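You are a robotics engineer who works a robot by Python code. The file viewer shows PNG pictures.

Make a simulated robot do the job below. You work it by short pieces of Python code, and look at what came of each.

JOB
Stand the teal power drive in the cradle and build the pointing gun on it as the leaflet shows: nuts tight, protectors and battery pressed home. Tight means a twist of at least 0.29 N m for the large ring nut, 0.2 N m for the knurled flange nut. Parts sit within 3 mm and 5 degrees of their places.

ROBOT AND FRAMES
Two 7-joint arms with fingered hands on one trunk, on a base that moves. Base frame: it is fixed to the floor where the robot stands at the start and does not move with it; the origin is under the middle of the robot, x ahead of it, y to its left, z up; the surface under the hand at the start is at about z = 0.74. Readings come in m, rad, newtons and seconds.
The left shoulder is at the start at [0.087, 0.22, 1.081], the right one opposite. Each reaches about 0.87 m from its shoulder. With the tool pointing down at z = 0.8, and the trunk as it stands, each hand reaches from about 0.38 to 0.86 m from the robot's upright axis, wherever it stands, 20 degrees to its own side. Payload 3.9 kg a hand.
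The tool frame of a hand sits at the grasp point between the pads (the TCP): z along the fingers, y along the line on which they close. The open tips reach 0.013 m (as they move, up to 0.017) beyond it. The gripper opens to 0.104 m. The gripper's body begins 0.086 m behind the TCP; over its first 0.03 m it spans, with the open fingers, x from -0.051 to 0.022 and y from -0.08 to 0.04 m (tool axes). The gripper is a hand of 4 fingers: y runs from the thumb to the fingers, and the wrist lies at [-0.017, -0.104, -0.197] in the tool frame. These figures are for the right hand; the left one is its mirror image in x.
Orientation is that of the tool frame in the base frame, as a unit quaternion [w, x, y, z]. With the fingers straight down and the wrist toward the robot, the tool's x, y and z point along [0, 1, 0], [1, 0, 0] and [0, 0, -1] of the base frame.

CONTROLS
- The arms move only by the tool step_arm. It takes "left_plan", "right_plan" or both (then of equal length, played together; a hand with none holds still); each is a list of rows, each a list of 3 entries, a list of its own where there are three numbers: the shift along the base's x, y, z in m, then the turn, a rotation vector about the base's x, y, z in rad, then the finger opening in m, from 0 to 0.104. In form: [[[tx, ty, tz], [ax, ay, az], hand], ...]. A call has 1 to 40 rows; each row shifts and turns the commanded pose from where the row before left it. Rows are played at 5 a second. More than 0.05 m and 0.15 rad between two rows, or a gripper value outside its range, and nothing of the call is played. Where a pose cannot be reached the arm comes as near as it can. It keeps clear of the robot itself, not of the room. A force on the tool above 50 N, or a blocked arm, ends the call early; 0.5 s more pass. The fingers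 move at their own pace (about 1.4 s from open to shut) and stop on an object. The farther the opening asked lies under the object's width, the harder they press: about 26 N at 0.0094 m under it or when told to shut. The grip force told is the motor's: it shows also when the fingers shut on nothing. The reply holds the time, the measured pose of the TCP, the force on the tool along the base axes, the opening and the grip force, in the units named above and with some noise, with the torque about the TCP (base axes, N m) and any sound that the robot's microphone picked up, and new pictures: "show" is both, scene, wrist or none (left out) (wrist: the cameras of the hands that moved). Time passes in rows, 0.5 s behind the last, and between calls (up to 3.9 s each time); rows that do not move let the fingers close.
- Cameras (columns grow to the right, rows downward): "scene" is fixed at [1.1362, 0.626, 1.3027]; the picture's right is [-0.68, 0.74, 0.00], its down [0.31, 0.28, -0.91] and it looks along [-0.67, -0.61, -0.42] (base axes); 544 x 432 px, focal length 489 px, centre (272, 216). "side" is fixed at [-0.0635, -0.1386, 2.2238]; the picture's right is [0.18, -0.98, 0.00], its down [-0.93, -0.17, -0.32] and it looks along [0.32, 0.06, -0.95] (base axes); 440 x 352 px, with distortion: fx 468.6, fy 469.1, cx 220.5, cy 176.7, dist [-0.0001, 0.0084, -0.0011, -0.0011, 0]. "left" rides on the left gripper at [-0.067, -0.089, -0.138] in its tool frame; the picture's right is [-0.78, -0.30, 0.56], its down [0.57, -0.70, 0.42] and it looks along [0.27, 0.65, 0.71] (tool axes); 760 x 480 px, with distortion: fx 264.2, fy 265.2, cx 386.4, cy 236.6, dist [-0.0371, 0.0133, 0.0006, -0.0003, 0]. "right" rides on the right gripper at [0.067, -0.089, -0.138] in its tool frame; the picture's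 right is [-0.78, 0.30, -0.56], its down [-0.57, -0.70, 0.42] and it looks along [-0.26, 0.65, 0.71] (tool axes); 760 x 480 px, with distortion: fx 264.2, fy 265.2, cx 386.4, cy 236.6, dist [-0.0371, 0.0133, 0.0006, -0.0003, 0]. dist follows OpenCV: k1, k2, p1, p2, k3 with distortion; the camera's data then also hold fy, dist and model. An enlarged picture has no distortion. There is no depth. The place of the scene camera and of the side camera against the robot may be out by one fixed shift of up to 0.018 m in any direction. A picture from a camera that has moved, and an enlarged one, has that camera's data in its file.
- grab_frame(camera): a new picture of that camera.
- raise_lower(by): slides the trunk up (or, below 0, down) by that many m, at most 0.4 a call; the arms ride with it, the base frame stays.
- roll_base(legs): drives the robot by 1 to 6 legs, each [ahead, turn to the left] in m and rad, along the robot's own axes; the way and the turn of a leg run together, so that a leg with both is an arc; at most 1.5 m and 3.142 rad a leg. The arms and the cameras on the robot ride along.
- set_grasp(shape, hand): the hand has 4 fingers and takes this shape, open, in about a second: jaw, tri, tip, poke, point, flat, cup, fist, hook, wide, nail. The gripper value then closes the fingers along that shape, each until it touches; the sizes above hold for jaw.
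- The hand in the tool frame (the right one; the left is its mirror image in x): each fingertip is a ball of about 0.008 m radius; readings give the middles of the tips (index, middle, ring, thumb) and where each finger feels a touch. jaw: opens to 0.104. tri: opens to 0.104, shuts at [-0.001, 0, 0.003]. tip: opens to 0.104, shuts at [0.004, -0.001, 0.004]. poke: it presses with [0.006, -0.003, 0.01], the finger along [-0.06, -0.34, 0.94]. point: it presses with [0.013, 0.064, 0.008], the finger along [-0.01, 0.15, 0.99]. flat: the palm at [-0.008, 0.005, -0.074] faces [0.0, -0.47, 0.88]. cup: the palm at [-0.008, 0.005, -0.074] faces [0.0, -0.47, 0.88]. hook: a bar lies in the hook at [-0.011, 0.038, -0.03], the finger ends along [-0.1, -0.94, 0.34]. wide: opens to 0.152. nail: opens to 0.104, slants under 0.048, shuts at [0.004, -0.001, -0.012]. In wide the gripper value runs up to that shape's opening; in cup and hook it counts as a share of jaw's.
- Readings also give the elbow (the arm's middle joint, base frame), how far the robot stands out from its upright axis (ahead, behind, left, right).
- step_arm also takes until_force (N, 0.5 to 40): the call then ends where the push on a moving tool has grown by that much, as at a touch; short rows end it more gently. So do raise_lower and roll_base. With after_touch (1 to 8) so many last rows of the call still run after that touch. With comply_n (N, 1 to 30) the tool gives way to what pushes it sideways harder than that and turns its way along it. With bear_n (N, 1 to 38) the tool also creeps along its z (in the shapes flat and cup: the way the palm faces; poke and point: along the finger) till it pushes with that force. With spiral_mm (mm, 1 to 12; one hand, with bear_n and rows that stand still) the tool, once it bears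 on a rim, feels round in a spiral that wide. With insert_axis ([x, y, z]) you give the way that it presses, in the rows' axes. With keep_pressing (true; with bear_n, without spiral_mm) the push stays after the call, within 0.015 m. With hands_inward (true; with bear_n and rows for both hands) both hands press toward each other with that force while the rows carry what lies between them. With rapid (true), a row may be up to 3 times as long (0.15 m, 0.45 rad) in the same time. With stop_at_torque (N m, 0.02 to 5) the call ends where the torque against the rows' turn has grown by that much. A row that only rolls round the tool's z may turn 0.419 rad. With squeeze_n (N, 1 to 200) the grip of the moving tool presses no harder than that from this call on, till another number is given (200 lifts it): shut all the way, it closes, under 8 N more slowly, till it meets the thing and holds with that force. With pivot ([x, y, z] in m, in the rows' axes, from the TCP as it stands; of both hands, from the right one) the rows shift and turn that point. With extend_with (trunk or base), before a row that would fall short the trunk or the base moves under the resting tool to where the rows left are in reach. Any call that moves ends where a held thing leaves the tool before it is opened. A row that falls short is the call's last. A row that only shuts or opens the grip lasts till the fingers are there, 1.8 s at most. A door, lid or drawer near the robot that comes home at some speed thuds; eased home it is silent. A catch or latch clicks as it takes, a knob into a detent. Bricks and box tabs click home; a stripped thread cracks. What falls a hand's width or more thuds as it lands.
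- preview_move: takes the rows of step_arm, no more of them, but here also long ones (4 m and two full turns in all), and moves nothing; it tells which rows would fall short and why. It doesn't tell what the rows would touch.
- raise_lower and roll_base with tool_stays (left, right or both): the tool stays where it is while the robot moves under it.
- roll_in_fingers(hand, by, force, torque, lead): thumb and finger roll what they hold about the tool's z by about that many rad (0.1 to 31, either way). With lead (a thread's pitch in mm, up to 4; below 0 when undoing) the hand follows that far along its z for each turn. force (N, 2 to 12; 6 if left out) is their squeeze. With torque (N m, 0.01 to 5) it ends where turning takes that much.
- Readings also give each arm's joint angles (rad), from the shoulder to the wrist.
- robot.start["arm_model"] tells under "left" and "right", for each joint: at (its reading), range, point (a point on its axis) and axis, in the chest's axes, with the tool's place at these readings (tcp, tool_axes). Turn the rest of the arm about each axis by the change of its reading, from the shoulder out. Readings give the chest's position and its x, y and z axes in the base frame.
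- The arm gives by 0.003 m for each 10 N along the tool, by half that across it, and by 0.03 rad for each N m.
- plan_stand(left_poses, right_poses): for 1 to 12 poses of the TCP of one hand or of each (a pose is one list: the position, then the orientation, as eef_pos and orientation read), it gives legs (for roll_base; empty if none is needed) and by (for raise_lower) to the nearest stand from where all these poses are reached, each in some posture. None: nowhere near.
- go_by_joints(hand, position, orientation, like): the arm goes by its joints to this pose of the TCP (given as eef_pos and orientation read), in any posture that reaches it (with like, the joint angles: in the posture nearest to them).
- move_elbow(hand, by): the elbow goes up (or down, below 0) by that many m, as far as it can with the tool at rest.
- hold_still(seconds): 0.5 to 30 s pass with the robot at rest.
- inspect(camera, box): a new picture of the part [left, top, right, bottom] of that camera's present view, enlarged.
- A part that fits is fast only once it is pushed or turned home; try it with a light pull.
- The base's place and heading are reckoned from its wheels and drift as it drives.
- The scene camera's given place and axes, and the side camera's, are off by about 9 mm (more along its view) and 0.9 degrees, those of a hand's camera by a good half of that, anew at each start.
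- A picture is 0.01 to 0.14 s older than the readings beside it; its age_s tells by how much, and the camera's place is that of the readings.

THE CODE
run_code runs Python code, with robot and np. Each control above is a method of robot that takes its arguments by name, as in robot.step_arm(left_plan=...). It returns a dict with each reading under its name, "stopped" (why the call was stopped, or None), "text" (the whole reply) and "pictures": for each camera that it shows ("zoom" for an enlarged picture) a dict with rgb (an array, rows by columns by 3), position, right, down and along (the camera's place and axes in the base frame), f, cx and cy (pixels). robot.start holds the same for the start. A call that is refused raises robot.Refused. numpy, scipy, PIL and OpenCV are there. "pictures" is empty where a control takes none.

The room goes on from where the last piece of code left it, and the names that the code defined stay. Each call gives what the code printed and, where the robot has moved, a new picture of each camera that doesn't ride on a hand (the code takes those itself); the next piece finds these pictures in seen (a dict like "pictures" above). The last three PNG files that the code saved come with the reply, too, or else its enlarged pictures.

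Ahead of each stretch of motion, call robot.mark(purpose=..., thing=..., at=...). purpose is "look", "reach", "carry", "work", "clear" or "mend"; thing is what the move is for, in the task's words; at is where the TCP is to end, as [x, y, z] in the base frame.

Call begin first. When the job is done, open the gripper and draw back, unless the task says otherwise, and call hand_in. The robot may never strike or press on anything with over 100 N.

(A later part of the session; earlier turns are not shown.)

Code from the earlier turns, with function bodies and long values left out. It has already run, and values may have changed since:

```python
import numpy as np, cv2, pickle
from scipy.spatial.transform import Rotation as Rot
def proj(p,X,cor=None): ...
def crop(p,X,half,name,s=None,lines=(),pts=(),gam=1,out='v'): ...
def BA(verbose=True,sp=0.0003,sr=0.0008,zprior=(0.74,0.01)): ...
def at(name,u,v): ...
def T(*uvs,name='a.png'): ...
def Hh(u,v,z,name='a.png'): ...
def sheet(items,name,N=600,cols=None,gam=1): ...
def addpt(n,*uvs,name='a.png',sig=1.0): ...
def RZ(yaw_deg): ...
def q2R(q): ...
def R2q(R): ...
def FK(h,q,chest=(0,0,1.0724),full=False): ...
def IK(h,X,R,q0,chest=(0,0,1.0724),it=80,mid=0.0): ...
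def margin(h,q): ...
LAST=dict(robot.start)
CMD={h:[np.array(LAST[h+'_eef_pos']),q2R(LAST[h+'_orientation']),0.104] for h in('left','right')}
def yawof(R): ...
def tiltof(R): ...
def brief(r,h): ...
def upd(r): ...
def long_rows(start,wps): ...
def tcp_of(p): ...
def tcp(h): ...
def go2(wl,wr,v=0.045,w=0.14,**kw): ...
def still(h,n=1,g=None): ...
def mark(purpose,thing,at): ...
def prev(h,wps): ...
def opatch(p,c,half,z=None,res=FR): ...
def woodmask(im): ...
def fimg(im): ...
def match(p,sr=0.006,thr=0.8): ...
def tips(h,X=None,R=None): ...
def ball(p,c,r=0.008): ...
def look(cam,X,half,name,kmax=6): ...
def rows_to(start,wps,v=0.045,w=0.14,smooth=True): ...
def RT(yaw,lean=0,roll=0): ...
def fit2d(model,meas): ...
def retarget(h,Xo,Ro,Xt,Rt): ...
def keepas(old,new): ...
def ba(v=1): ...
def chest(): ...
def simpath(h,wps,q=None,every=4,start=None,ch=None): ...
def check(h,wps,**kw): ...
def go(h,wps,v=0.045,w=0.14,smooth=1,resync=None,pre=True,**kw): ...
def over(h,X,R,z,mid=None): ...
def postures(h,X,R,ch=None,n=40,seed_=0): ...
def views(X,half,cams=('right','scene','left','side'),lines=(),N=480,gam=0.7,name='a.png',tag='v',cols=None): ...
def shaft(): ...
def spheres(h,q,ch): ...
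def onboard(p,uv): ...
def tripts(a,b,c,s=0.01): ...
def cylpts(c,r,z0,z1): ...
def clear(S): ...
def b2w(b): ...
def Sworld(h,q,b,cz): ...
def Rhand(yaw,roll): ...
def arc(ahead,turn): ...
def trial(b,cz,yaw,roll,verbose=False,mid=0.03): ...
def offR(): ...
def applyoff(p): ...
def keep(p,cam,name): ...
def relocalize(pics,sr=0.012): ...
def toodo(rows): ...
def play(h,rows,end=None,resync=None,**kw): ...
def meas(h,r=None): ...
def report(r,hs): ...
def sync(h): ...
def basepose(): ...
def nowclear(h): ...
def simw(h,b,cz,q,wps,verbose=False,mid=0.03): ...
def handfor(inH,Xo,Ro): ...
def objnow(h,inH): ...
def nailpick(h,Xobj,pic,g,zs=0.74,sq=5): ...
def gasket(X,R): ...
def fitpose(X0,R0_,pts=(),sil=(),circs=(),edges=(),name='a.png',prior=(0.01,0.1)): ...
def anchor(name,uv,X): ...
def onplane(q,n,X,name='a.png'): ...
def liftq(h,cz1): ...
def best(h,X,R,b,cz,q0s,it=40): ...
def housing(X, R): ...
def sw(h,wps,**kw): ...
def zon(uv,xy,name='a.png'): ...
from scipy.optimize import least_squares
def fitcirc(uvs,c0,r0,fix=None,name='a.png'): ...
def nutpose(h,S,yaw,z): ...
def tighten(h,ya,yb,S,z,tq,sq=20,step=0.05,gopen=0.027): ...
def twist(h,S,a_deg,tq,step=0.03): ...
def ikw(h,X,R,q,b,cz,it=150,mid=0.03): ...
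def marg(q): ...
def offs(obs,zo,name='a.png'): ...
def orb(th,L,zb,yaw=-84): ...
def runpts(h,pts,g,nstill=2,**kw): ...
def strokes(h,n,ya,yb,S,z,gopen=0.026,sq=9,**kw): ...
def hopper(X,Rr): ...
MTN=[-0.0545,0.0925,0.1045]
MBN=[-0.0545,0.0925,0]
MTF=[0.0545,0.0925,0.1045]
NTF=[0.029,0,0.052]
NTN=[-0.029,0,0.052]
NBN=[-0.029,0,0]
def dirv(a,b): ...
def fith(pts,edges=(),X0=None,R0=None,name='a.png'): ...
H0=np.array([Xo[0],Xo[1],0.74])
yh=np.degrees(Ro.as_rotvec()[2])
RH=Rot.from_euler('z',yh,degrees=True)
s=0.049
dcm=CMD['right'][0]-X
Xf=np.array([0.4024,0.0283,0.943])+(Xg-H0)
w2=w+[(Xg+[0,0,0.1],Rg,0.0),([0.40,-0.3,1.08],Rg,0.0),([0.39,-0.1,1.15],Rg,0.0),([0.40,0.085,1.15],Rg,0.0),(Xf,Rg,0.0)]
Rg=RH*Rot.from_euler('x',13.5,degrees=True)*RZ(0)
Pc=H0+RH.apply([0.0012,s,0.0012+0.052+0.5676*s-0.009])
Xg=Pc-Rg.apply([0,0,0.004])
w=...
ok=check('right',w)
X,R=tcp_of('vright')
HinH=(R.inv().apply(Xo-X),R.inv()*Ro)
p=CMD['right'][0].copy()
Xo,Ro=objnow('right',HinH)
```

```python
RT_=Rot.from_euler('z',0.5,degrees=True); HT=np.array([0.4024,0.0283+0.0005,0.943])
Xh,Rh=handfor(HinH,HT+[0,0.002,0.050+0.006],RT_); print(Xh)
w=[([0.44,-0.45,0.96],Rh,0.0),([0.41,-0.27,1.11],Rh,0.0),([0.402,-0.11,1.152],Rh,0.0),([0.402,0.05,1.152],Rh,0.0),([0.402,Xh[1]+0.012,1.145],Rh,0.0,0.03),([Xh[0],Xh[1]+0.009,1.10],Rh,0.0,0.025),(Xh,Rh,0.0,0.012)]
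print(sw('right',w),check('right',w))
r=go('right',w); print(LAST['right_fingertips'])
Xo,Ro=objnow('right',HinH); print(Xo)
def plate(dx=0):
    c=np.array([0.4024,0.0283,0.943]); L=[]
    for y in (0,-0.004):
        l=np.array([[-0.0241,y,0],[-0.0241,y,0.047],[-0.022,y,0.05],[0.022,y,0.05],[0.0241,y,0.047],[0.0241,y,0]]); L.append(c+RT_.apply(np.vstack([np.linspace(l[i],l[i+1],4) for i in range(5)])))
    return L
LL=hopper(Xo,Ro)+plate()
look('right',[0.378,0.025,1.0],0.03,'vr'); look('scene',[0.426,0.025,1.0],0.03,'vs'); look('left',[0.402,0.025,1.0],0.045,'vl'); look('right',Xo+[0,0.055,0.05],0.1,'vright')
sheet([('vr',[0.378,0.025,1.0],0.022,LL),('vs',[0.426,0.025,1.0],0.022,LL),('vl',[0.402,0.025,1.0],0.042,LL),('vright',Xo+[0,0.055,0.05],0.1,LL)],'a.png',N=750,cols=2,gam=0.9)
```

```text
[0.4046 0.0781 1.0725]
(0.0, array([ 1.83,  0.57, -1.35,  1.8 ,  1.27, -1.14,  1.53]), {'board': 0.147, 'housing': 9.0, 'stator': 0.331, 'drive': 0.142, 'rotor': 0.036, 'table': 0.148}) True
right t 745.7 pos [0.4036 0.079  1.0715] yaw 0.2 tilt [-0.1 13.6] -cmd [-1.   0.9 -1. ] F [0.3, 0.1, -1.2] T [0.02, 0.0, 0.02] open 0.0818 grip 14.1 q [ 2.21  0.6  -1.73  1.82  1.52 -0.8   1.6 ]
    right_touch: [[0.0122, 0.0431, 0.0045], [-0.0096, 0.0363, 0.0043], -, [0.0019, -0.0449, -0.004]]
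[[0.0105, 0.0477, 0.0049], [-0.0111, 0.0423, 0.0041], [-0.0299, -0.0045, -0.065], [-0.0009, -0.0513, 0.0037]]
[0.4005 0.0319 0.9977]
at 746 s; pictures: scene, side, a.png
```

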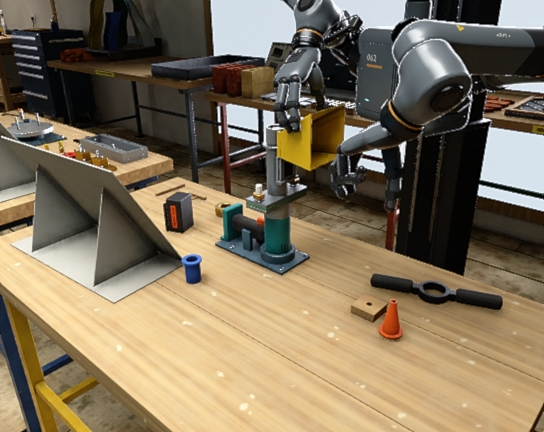

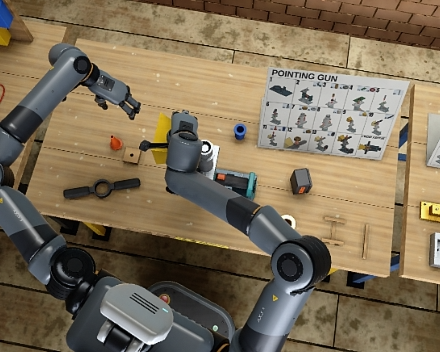

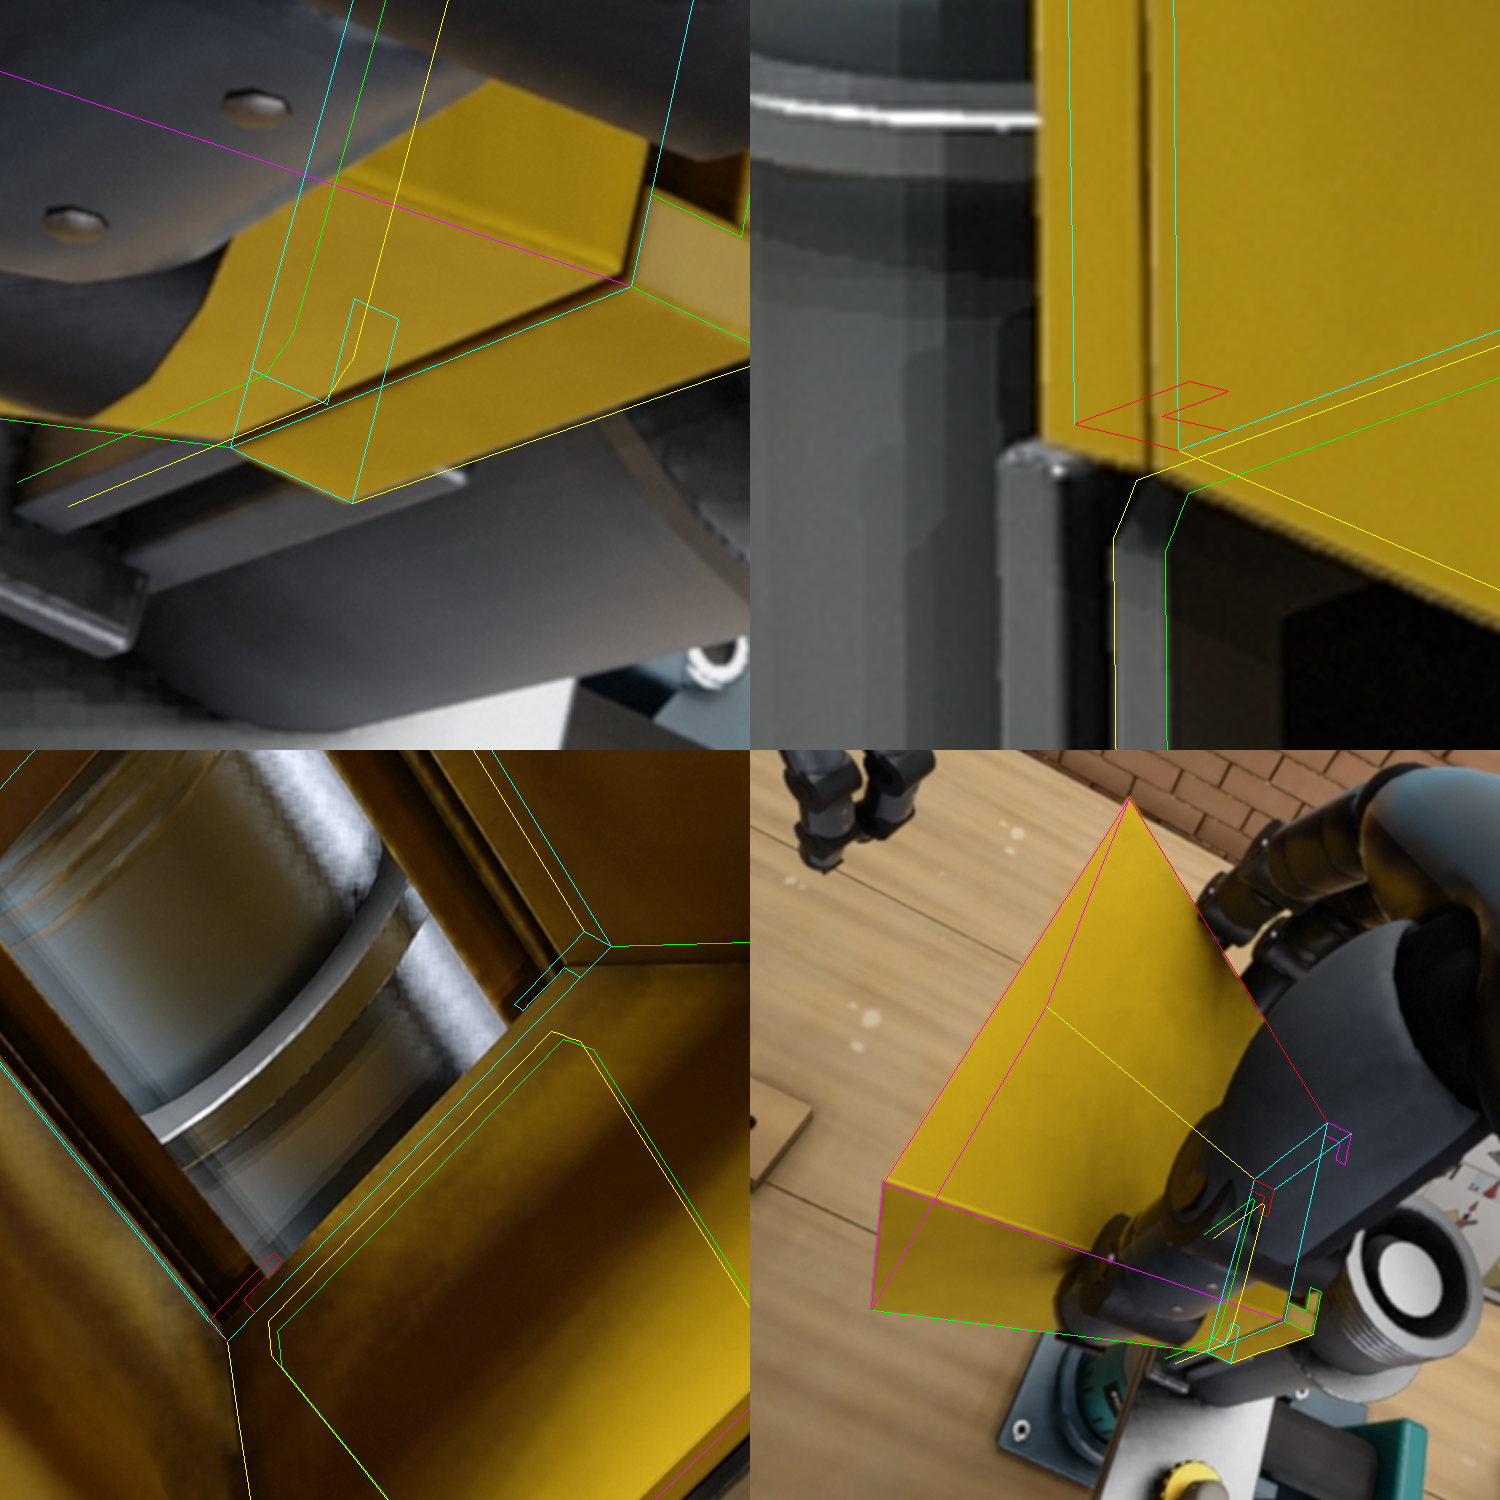

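```python
PLC=np.array([0.4024,0.0283,0.943])
def solveoff(held,fixed,name='a.png'):
    """held: [(world point by model, uv)] seen by a standing camera; fixed: [(world point, uv)] seen by the carrying hand's camera. Gives the true shift of hand+load"""
    def res(d):
        o=[]
        for P,uv in held:
            p,q=at(name,*uv); o+=list(proj(p,[np.array(P)+d])[0]-q)
        for P,uv in fixed:
            p,q=at(name,*uv); o+=list(proj(p,[np.array(P)-d])[0]-q)
        return np.array(o)
    s_=least_squares(res,np.zeros(3),x_scale=1e-3); print('shift mm',(s_.x*1e3).round(2),'res px',s_.fun.round(1)); return s_.x
hp=lambda m: Xo+Ro.apply(m); pl=lambda m: PLC+RT_.apply(m)
d=solveoff([(hp([0.029,-0.008,0]),(1042,440)),(hp([0.029,0,0]),(1148,468))],[(pl([-0.0241,0,0]),(15,510)),(pl([-0.0241,-0.004,0]),(65,533))])
print(Xo+d, (Ro.as_rotvec()*57.3).round(2))
for uv,z in (((124,568),0.943),((150,590),0.943),((440,468),0.993),((466,481),0.993)): print(Hh(*uv,z-d[2])+d)
print(Hh(998,462,0.9925),Hh(1058,470,0.9925),Hh(1115,545,0.9895),Hh(1165,555,0.9895))
```

```text
shift mm [ 2.06 -0.26 -0.65] res px [ 6.4  3.1  4.7  1.  -7.4  1.1 -6.3  1.7]
[0.4026 0.0316 0.9971] [0.12 0.06 0.76]
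[0.3782 0.0189 0.943 ]
[0.3776 0.0166 0.943 ]
[0.3788 0.0171 0.993 ]
[0.3788 0.0153 0.993 ]
[0.4257 0.0146 0.9925] [0.4246 0.0184 0.9925] [0.4263 0.0243 0.9895] [0.4258 0.0278 0.9895]
at 746 s; pictures: none, as the robot has not moved
```

```python
p=CMD['right'][0]+[-0.0002,-0.0029,-0.0018]
r=go('right',[(p,None,0.0,0.002)],smooth=0,pre=False)
def hopviews():
    global Xo,Ro
    Xo,Ro=objnow('right',HinH); print(Xo)
    LL=hopper(Xo,Ro)+plate()
    look('right',[0.378,0.023,0.985],0.03,'vr'); look('scene',[0.426,0.025,0.99],0.03,'vs')
    sheet([('vr',[0.378,0.023,0.985],0.022,LL),('vs',[0.426,0.025,0.99],0.018,LL)],'a.png',N=900,gam=0.75)
hopviews()
```

```text
right t 746.6 pos [0.4037 0.075  1.0705] yaw 0.2 tilt [ 0.  13.6] -cmd [-0.8 -0.2 -0.1] F [0.7, -0.7, -1.4] T [0.01, 0.01, 0.04] open 0.0818 grip 14.7 q [ 2.21  0.61 -1.73  1.83  1.52 -0.8   1.6 ]
    right_touch: [[0.012, 0.0433, 0.0039], [-0.009, 0.0365, 0.0039], -, [0.0016, -0.0453, -0.0038]]
[0.4012 0.0271 0.9981]
at 747 s; pictures: scene, side, a.png
```

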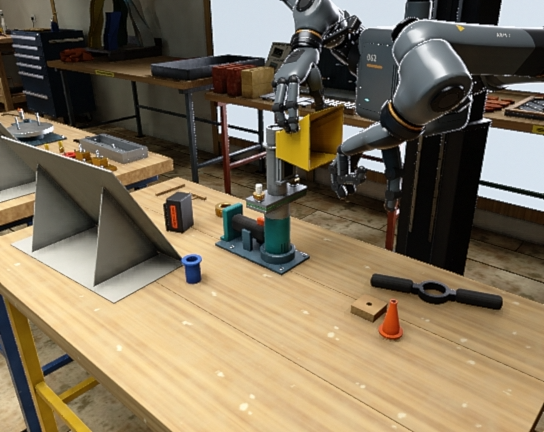

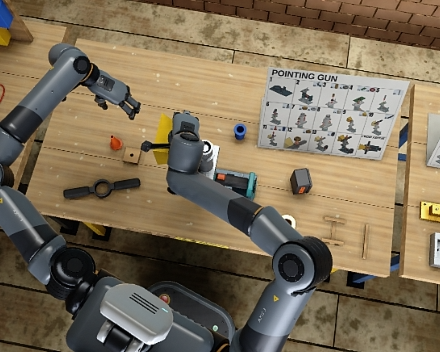

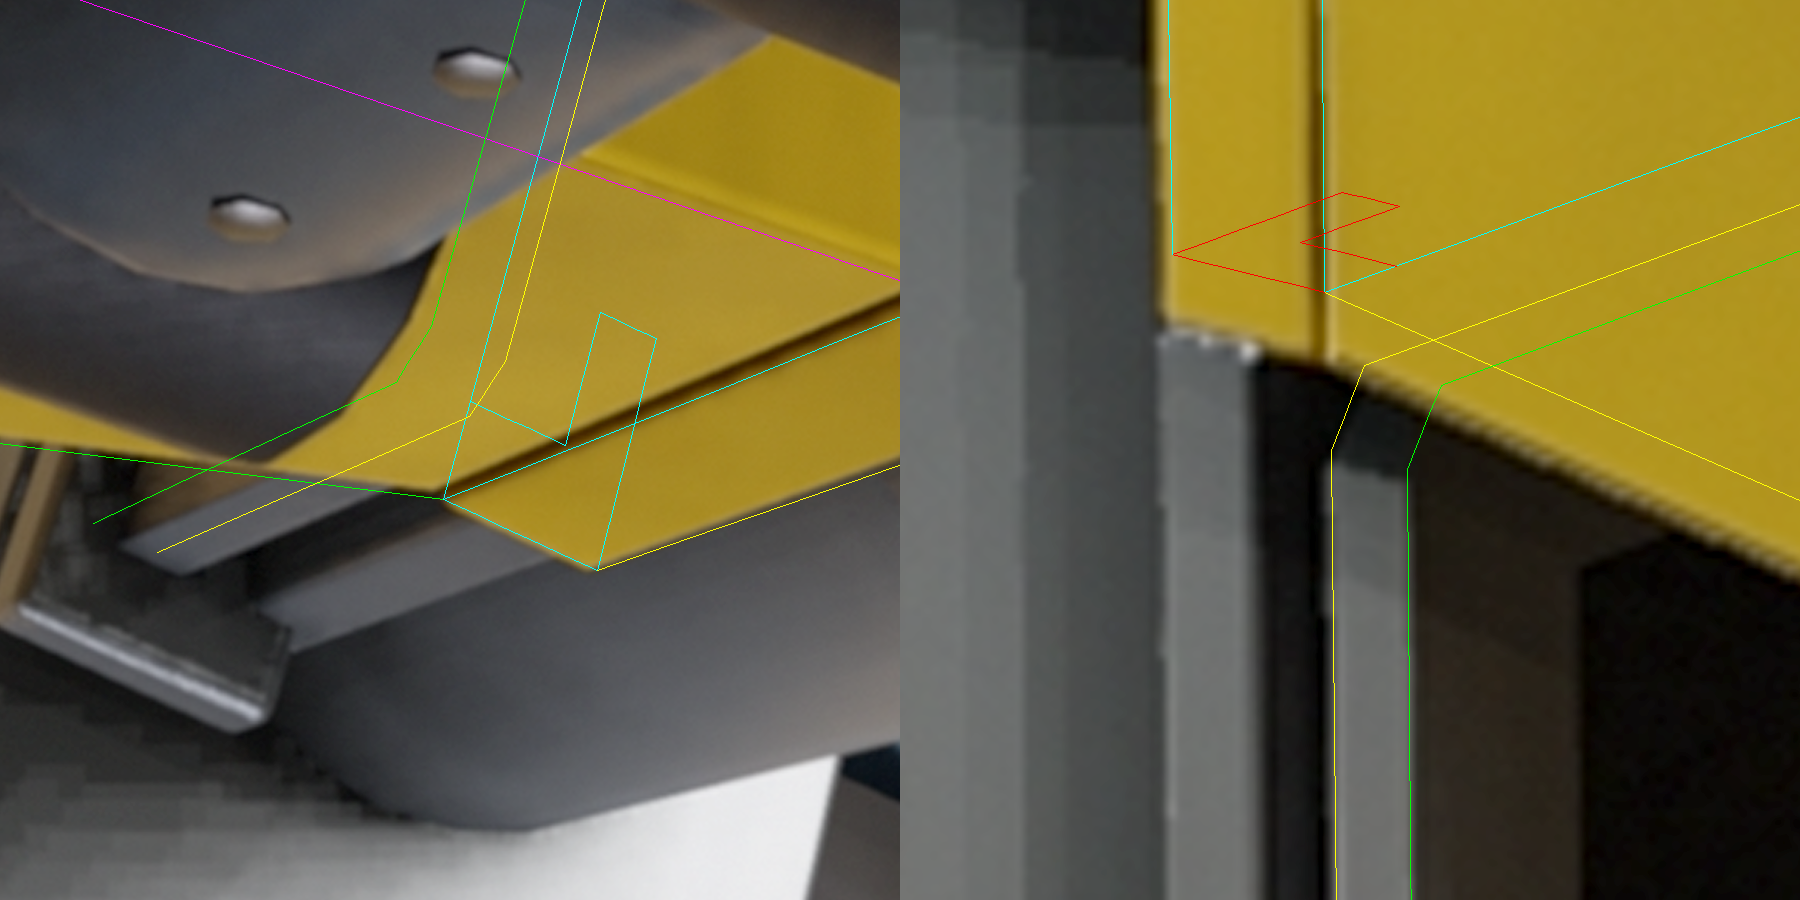

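```python
d=solveoff([(hp([0.029,-0.008,0]),(1160,318)),(hp([0.029,0,0]),(1318,360))],[(pl([-0.0241,0,0]),(116,545)),(pl([-0.0241,-0.004,0]),(184,577))])
print(Xo+d)
# rail edge against plate edge in the scene picture
print(Hh(1160,318,0.995),Hh(1318,360,0.995),Hh(1330,600,0.982),Hh(1408,620,0.982))
```

```text
shift mm [ 1.26  0.78 -2.29] res px [ 7.1  3.5  1.8 -0.3 -4.7  2.4 -8.   0.3]
[0.4025 0.0279 0.9958]
[0.4296 0.0181 0.995 ] [0.4297 0.0266 0.995 ] [0.4227 0.0209 0.982 ] [0.4226 0.025  0.982 ]
at 747 s; pictures: none, as the robot has not moved
```

```python
p=CMD['right'][0]+[-0.0004,0.0008,-0.0008]
r=go('right',[(p,None,0.0,0.002)],smooth=0,pre=False)
hopviews()
```

```text
right t 747.1 pos [0.4026 0.0748 1.0697] yaw 0.1 tilt [-0.1 13.6] -cmd [-1.5 -1.2 -0.2] F [-0.3, 0.8, -0.7] T [-0.01, -0.05, -0.01] open 0.0818 grip 14.0 q [ 2.21  0.61 -1.73  1.83  1.51 -0.8   1.61]
    right_touch: [[0.0115, 0.0423, 0.0038], [-0.0101, 0.0372, 0.0046], -, [0.0001, -0.0454, -0.0035]]
[0.3998 0.0272 0.9965]
at 747 s; pictures: scene, side, a.png
```

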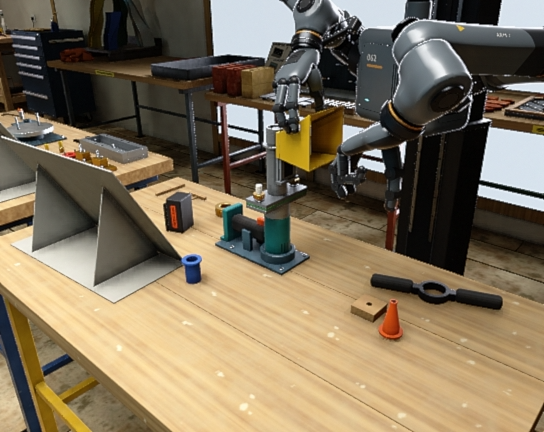

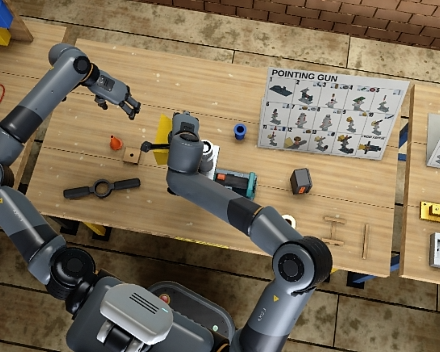

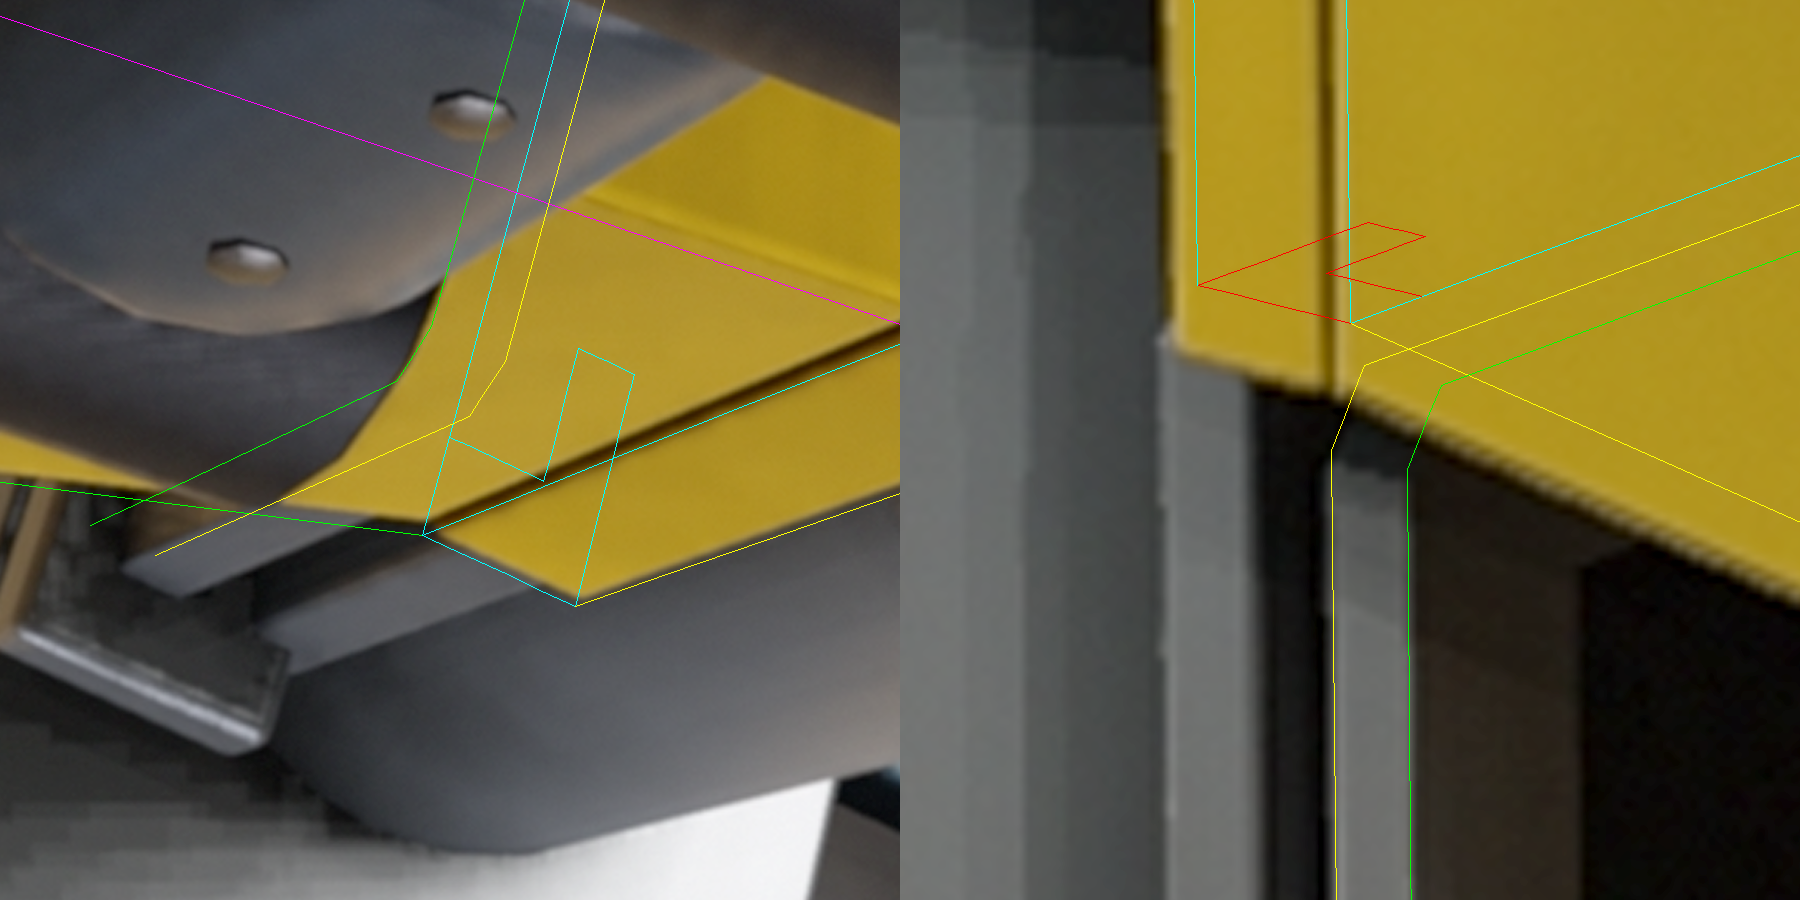

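```python
p=CMD['right'][0]+[-0.0002,0.0002,0]
r=go('right',[(p+[0,0,-0.009],None,0.0,0.0015)],smooth=0,pre=False,until_force=2.2)
hopviews()
```

```text
right t 748.7 pos [0.4028 0.0754 1.0664] yaw 0.2 tilt [-0.2 13.5] -cmd [-1.  -0.7  5.5] F [0.6, -0.5, 0.0] T [-0.04, -0.01, 0.02] open 0.0831 grip 14.2 q [ 2.2   0.61 -1.74  1.83  1.5  -0.8   1.61]
    right_touch: [[0.0123, 0.0432, 0.0049], [-0.0091, 0.0365, 0.0042], -, [0.0023, -0.0442, -0.0025]] | stopped in row 6 (right hand): the force on the tool changed by as much as was asked
[0.4005 0.0282 0.9934]
at 749 s; pictures: scene, side, a.png
```

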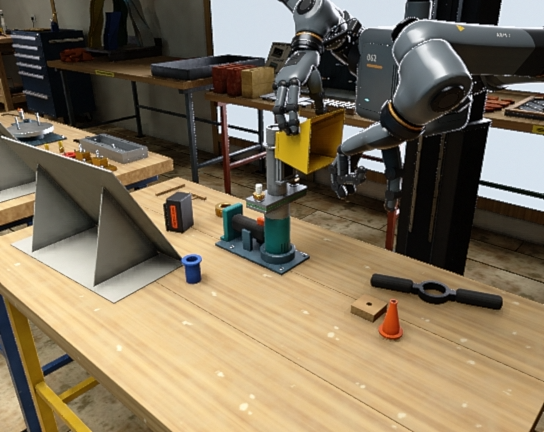

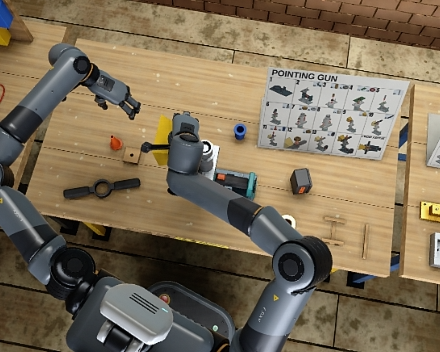

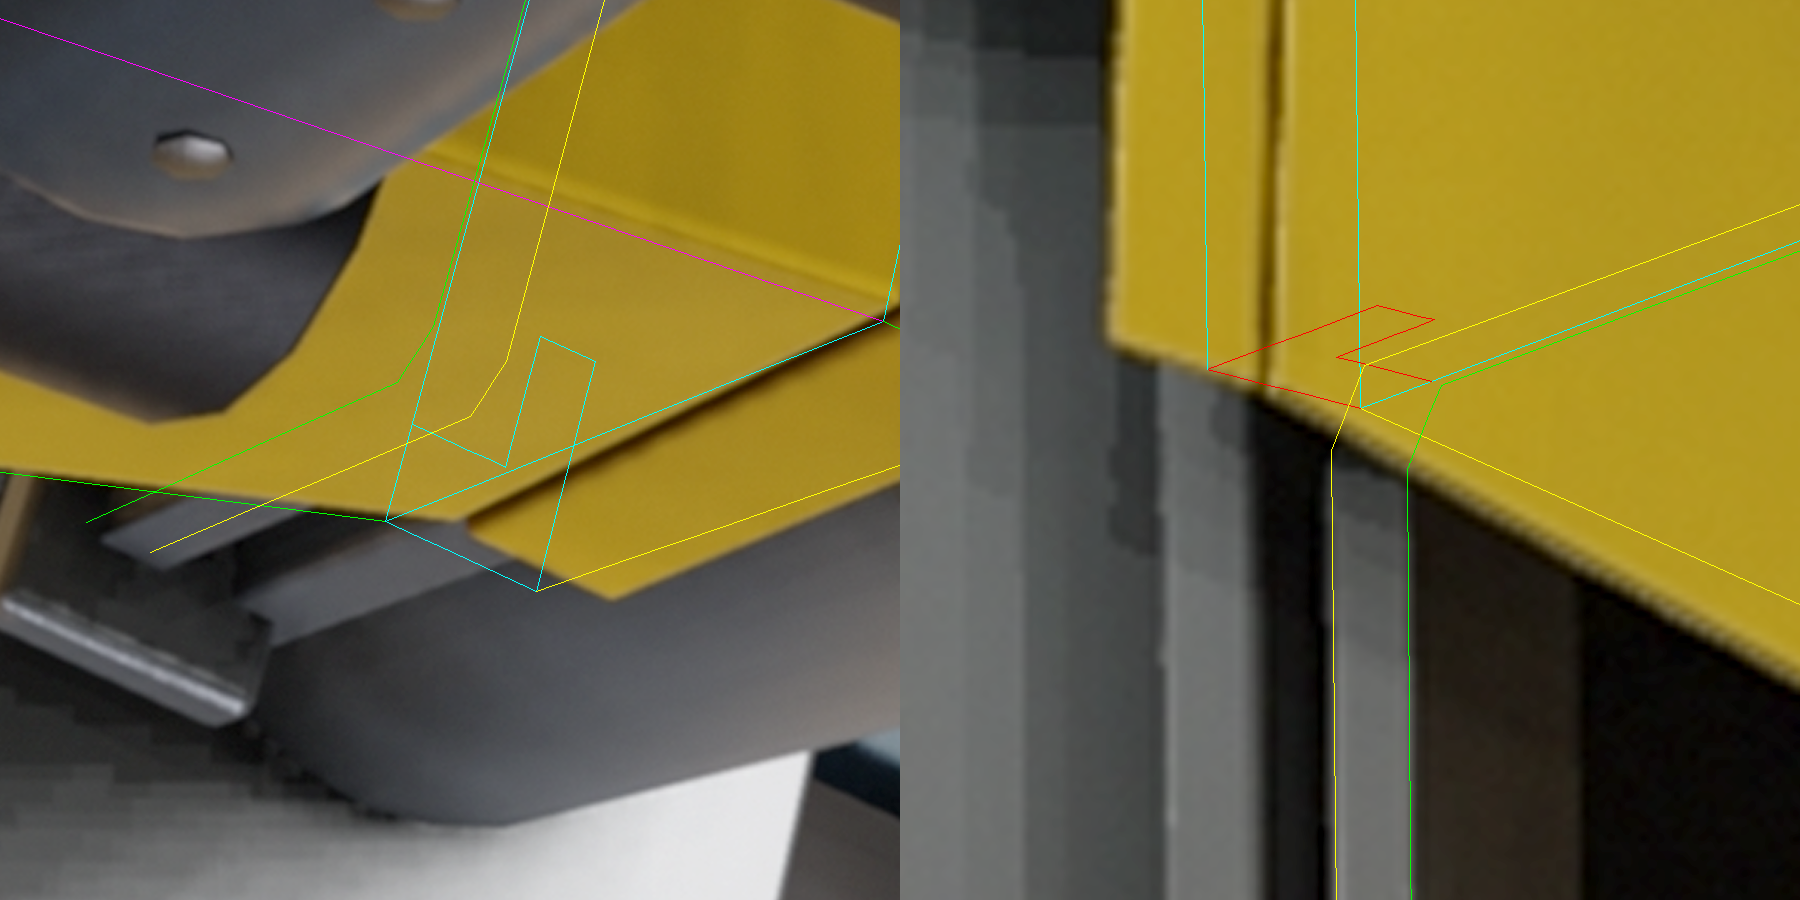

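```python
import inspect as _i
Xo,Ro=objnow('right',HinH); print(Xo, Ro.as_euler('xyz',degrees=True), tcp('right')[0])
views(Xo+[0,.055,.05],0.1,cams=('right','scene','left','side'),lines=hopper(Xo,Ro)+plate(),N=800,cols=2,name='a.png')
views([0.4024,0.026,0.995],0.04,cams=('right','scene','left','side'),lines=(),N=800,cols=2,name='b.png',tag='w')
```

```text
[0.4005 0.0282 0.9934] [-0.039   0.1541  0.7626] [0.4027 0.0756 1.0668]
at 749 s; pictures: a.png, b.png
```

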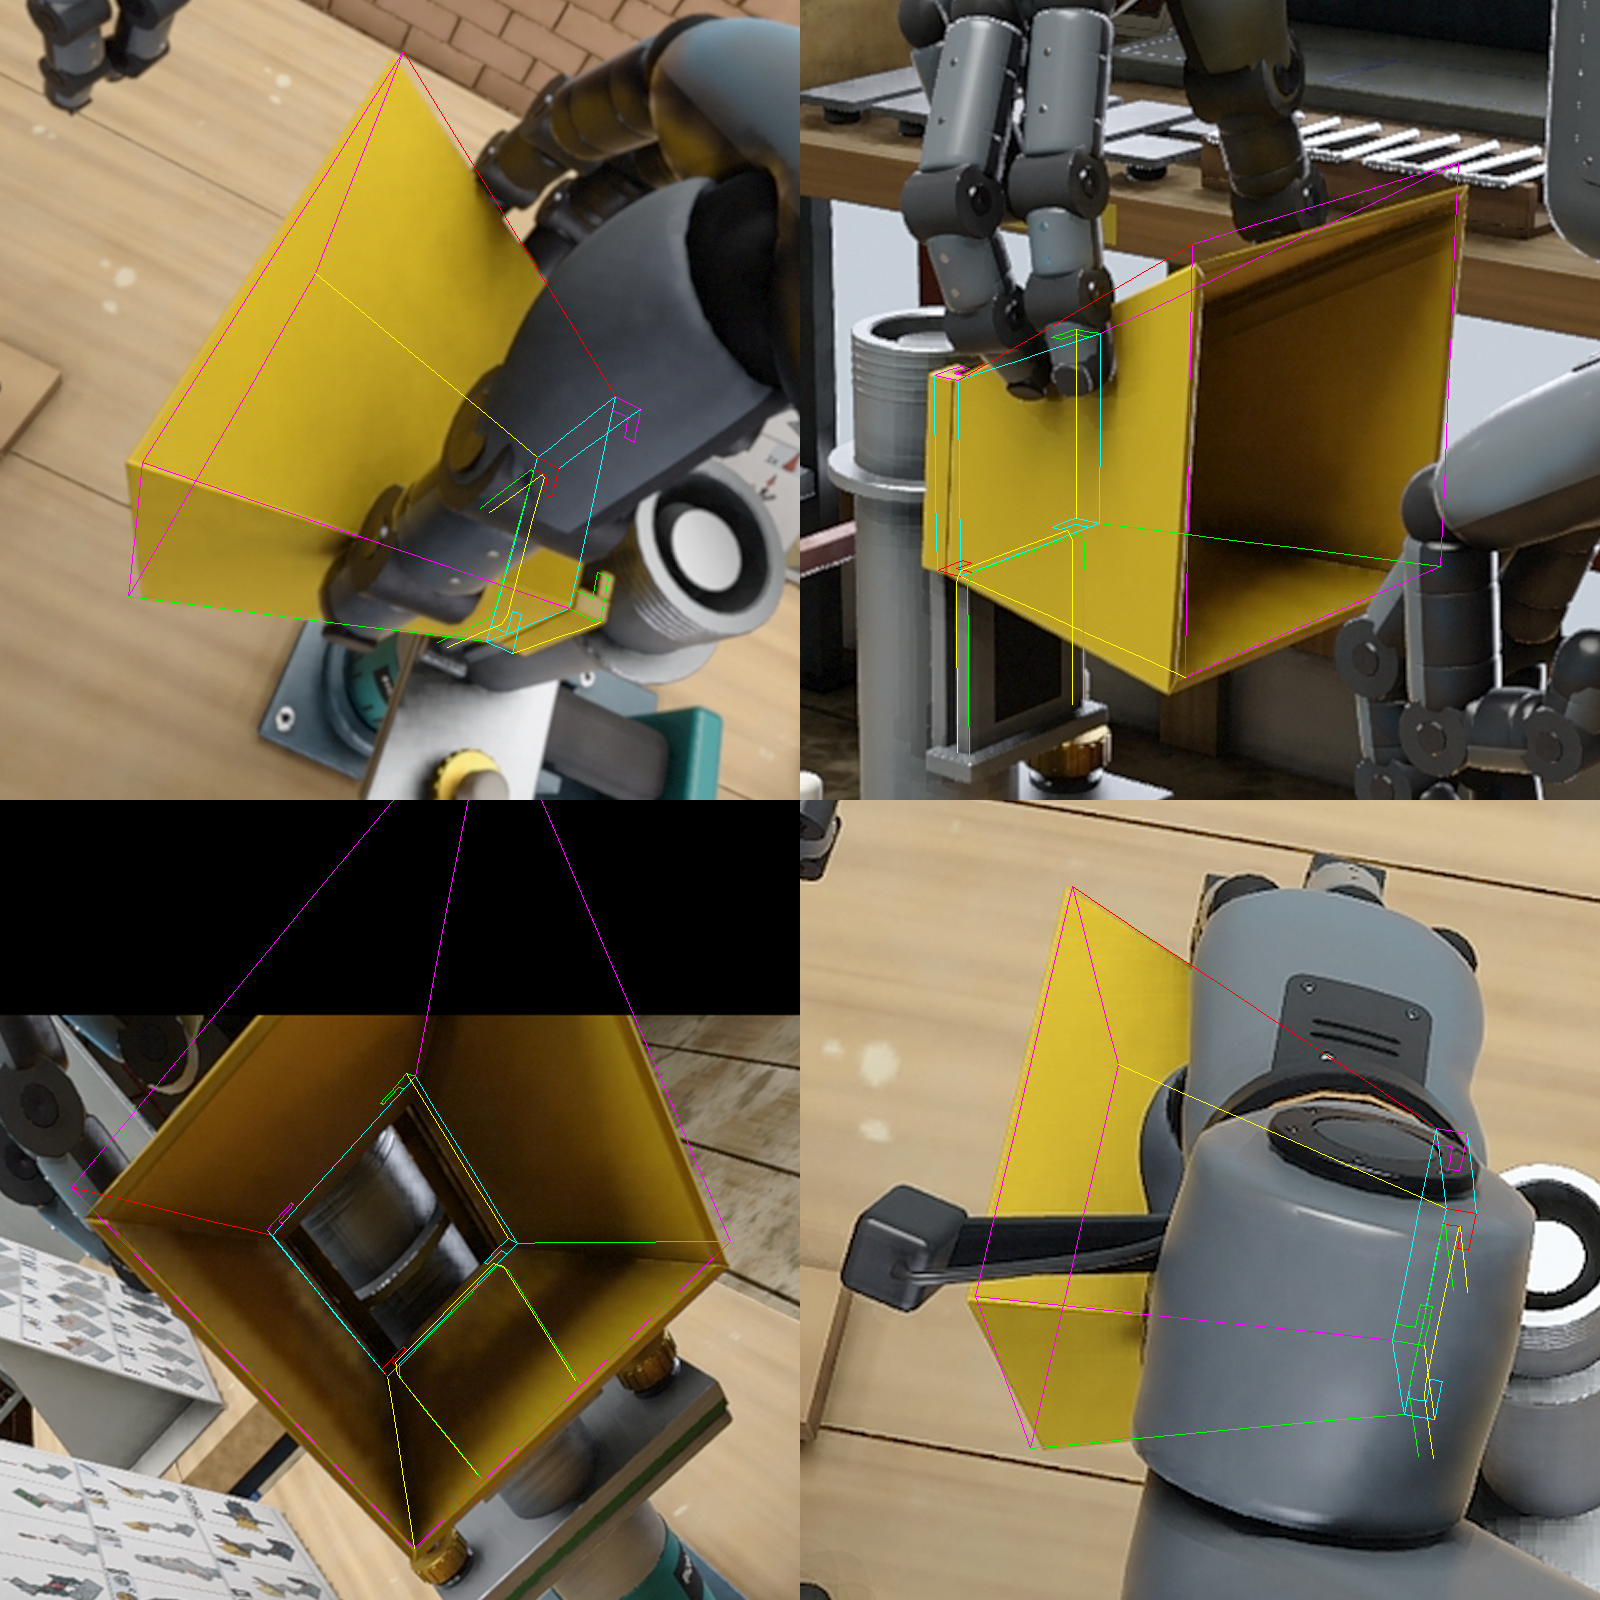

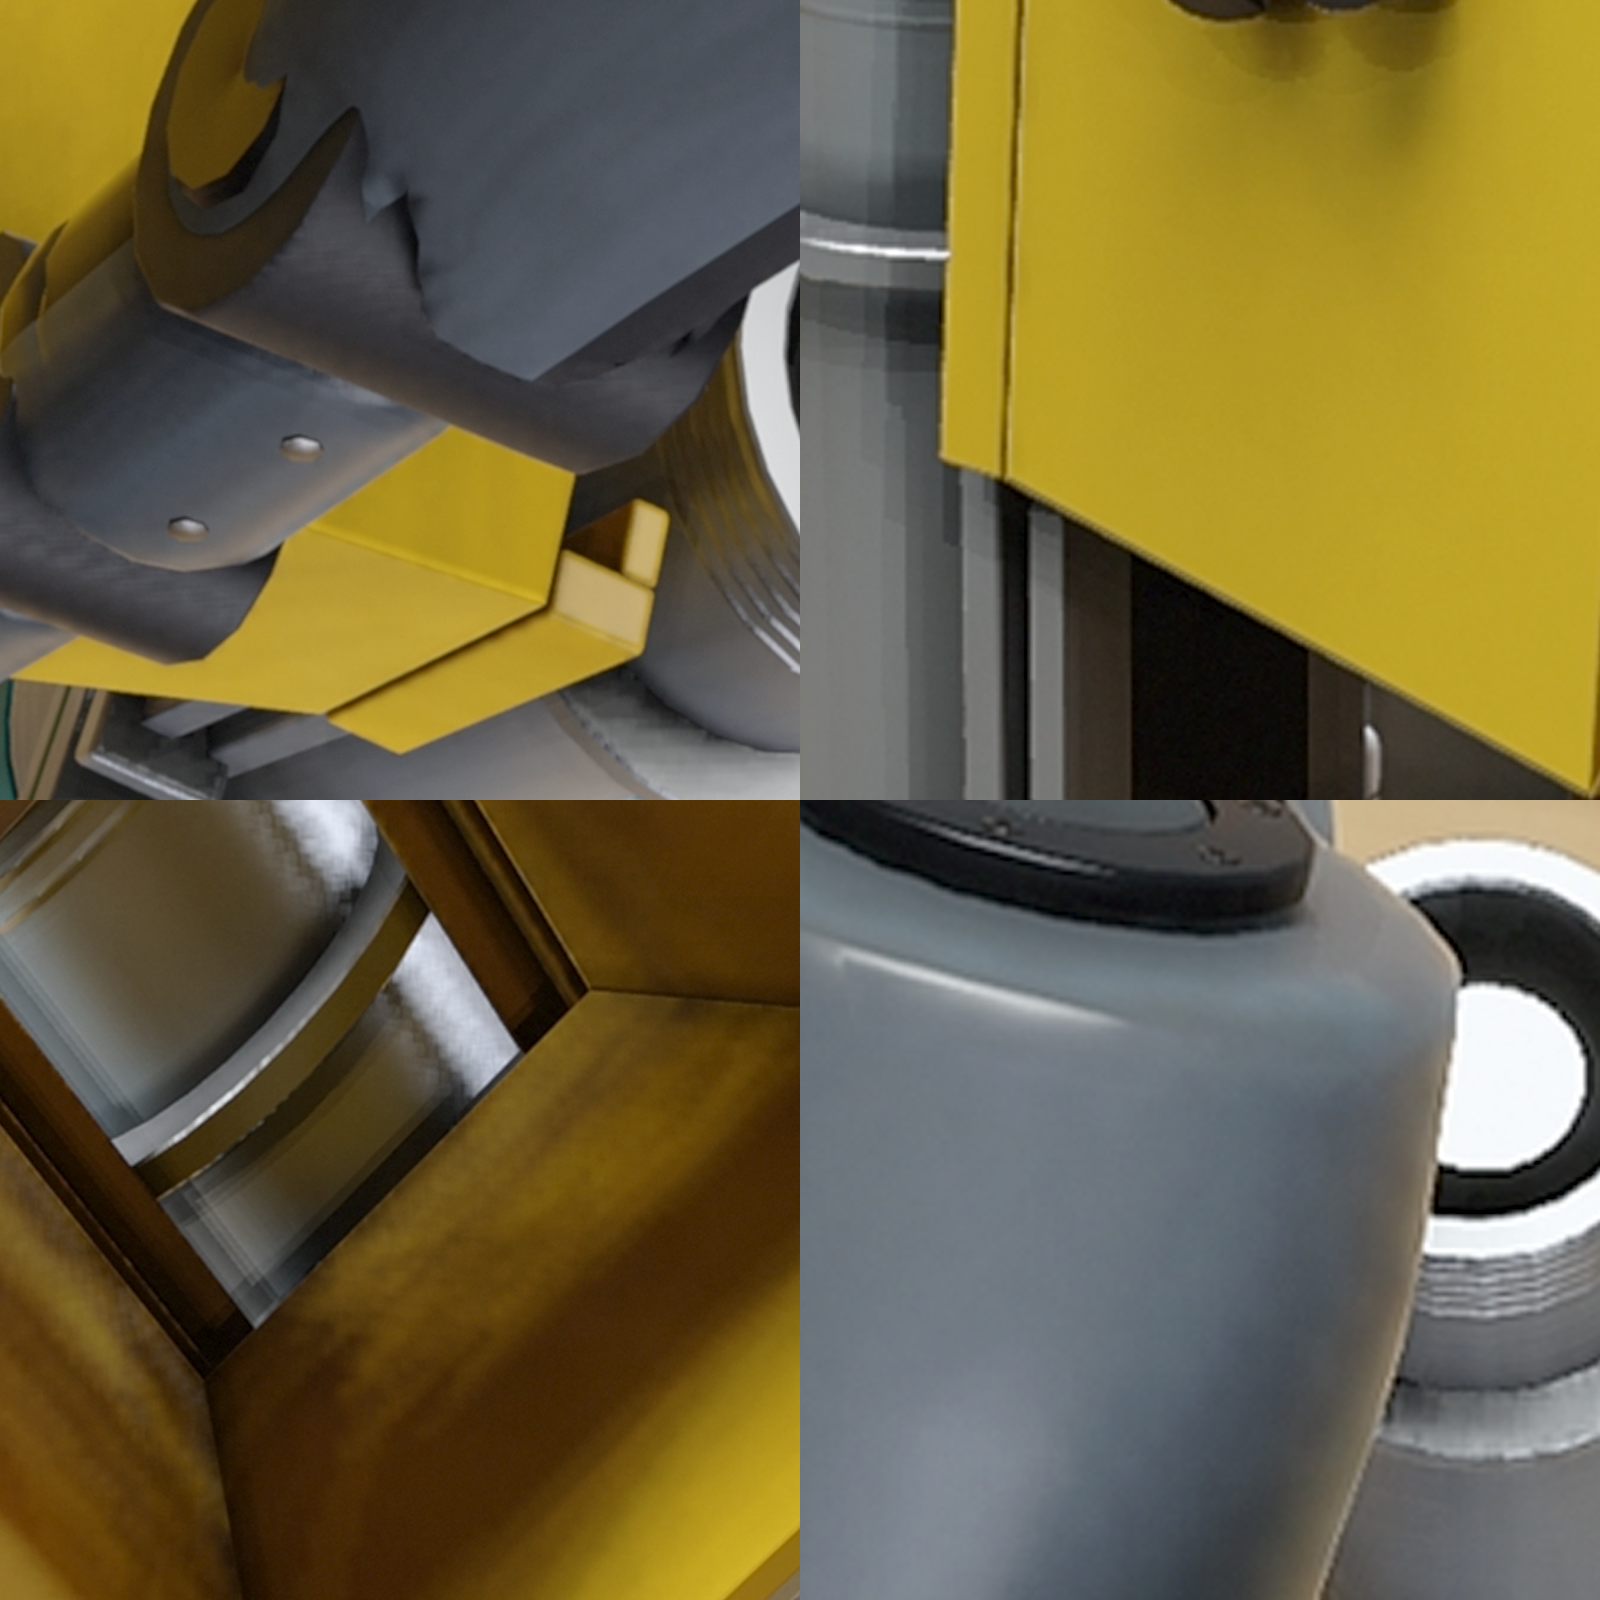

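```python
look('right',hp(MTF),0.02,'c1');look('right',hp(MTN),0.03,'c2');look('right',hp(MBN),0.03,'c3');look('right',hp([-0.029,-0.004,0.03]),0.03,'c4')
look('scene',hp([0.04,0.04,0.05]),0.08,'c5')
sheet([('c1',hp(MTF),0.015),('c2',hp(MTN),0.015),('c3',hp(MBN),0.015),('c4',hp([-0.029,-0.004,0.03]),0.025),('c5',hp([0.029,0,0.026]),0.035),('c5',hp([0.0545,0.0925,0.05]),0.06)],'a.png',N=600,cols=3,gam=0.8)
```

```text
at 749 s; pictures: a.png
```

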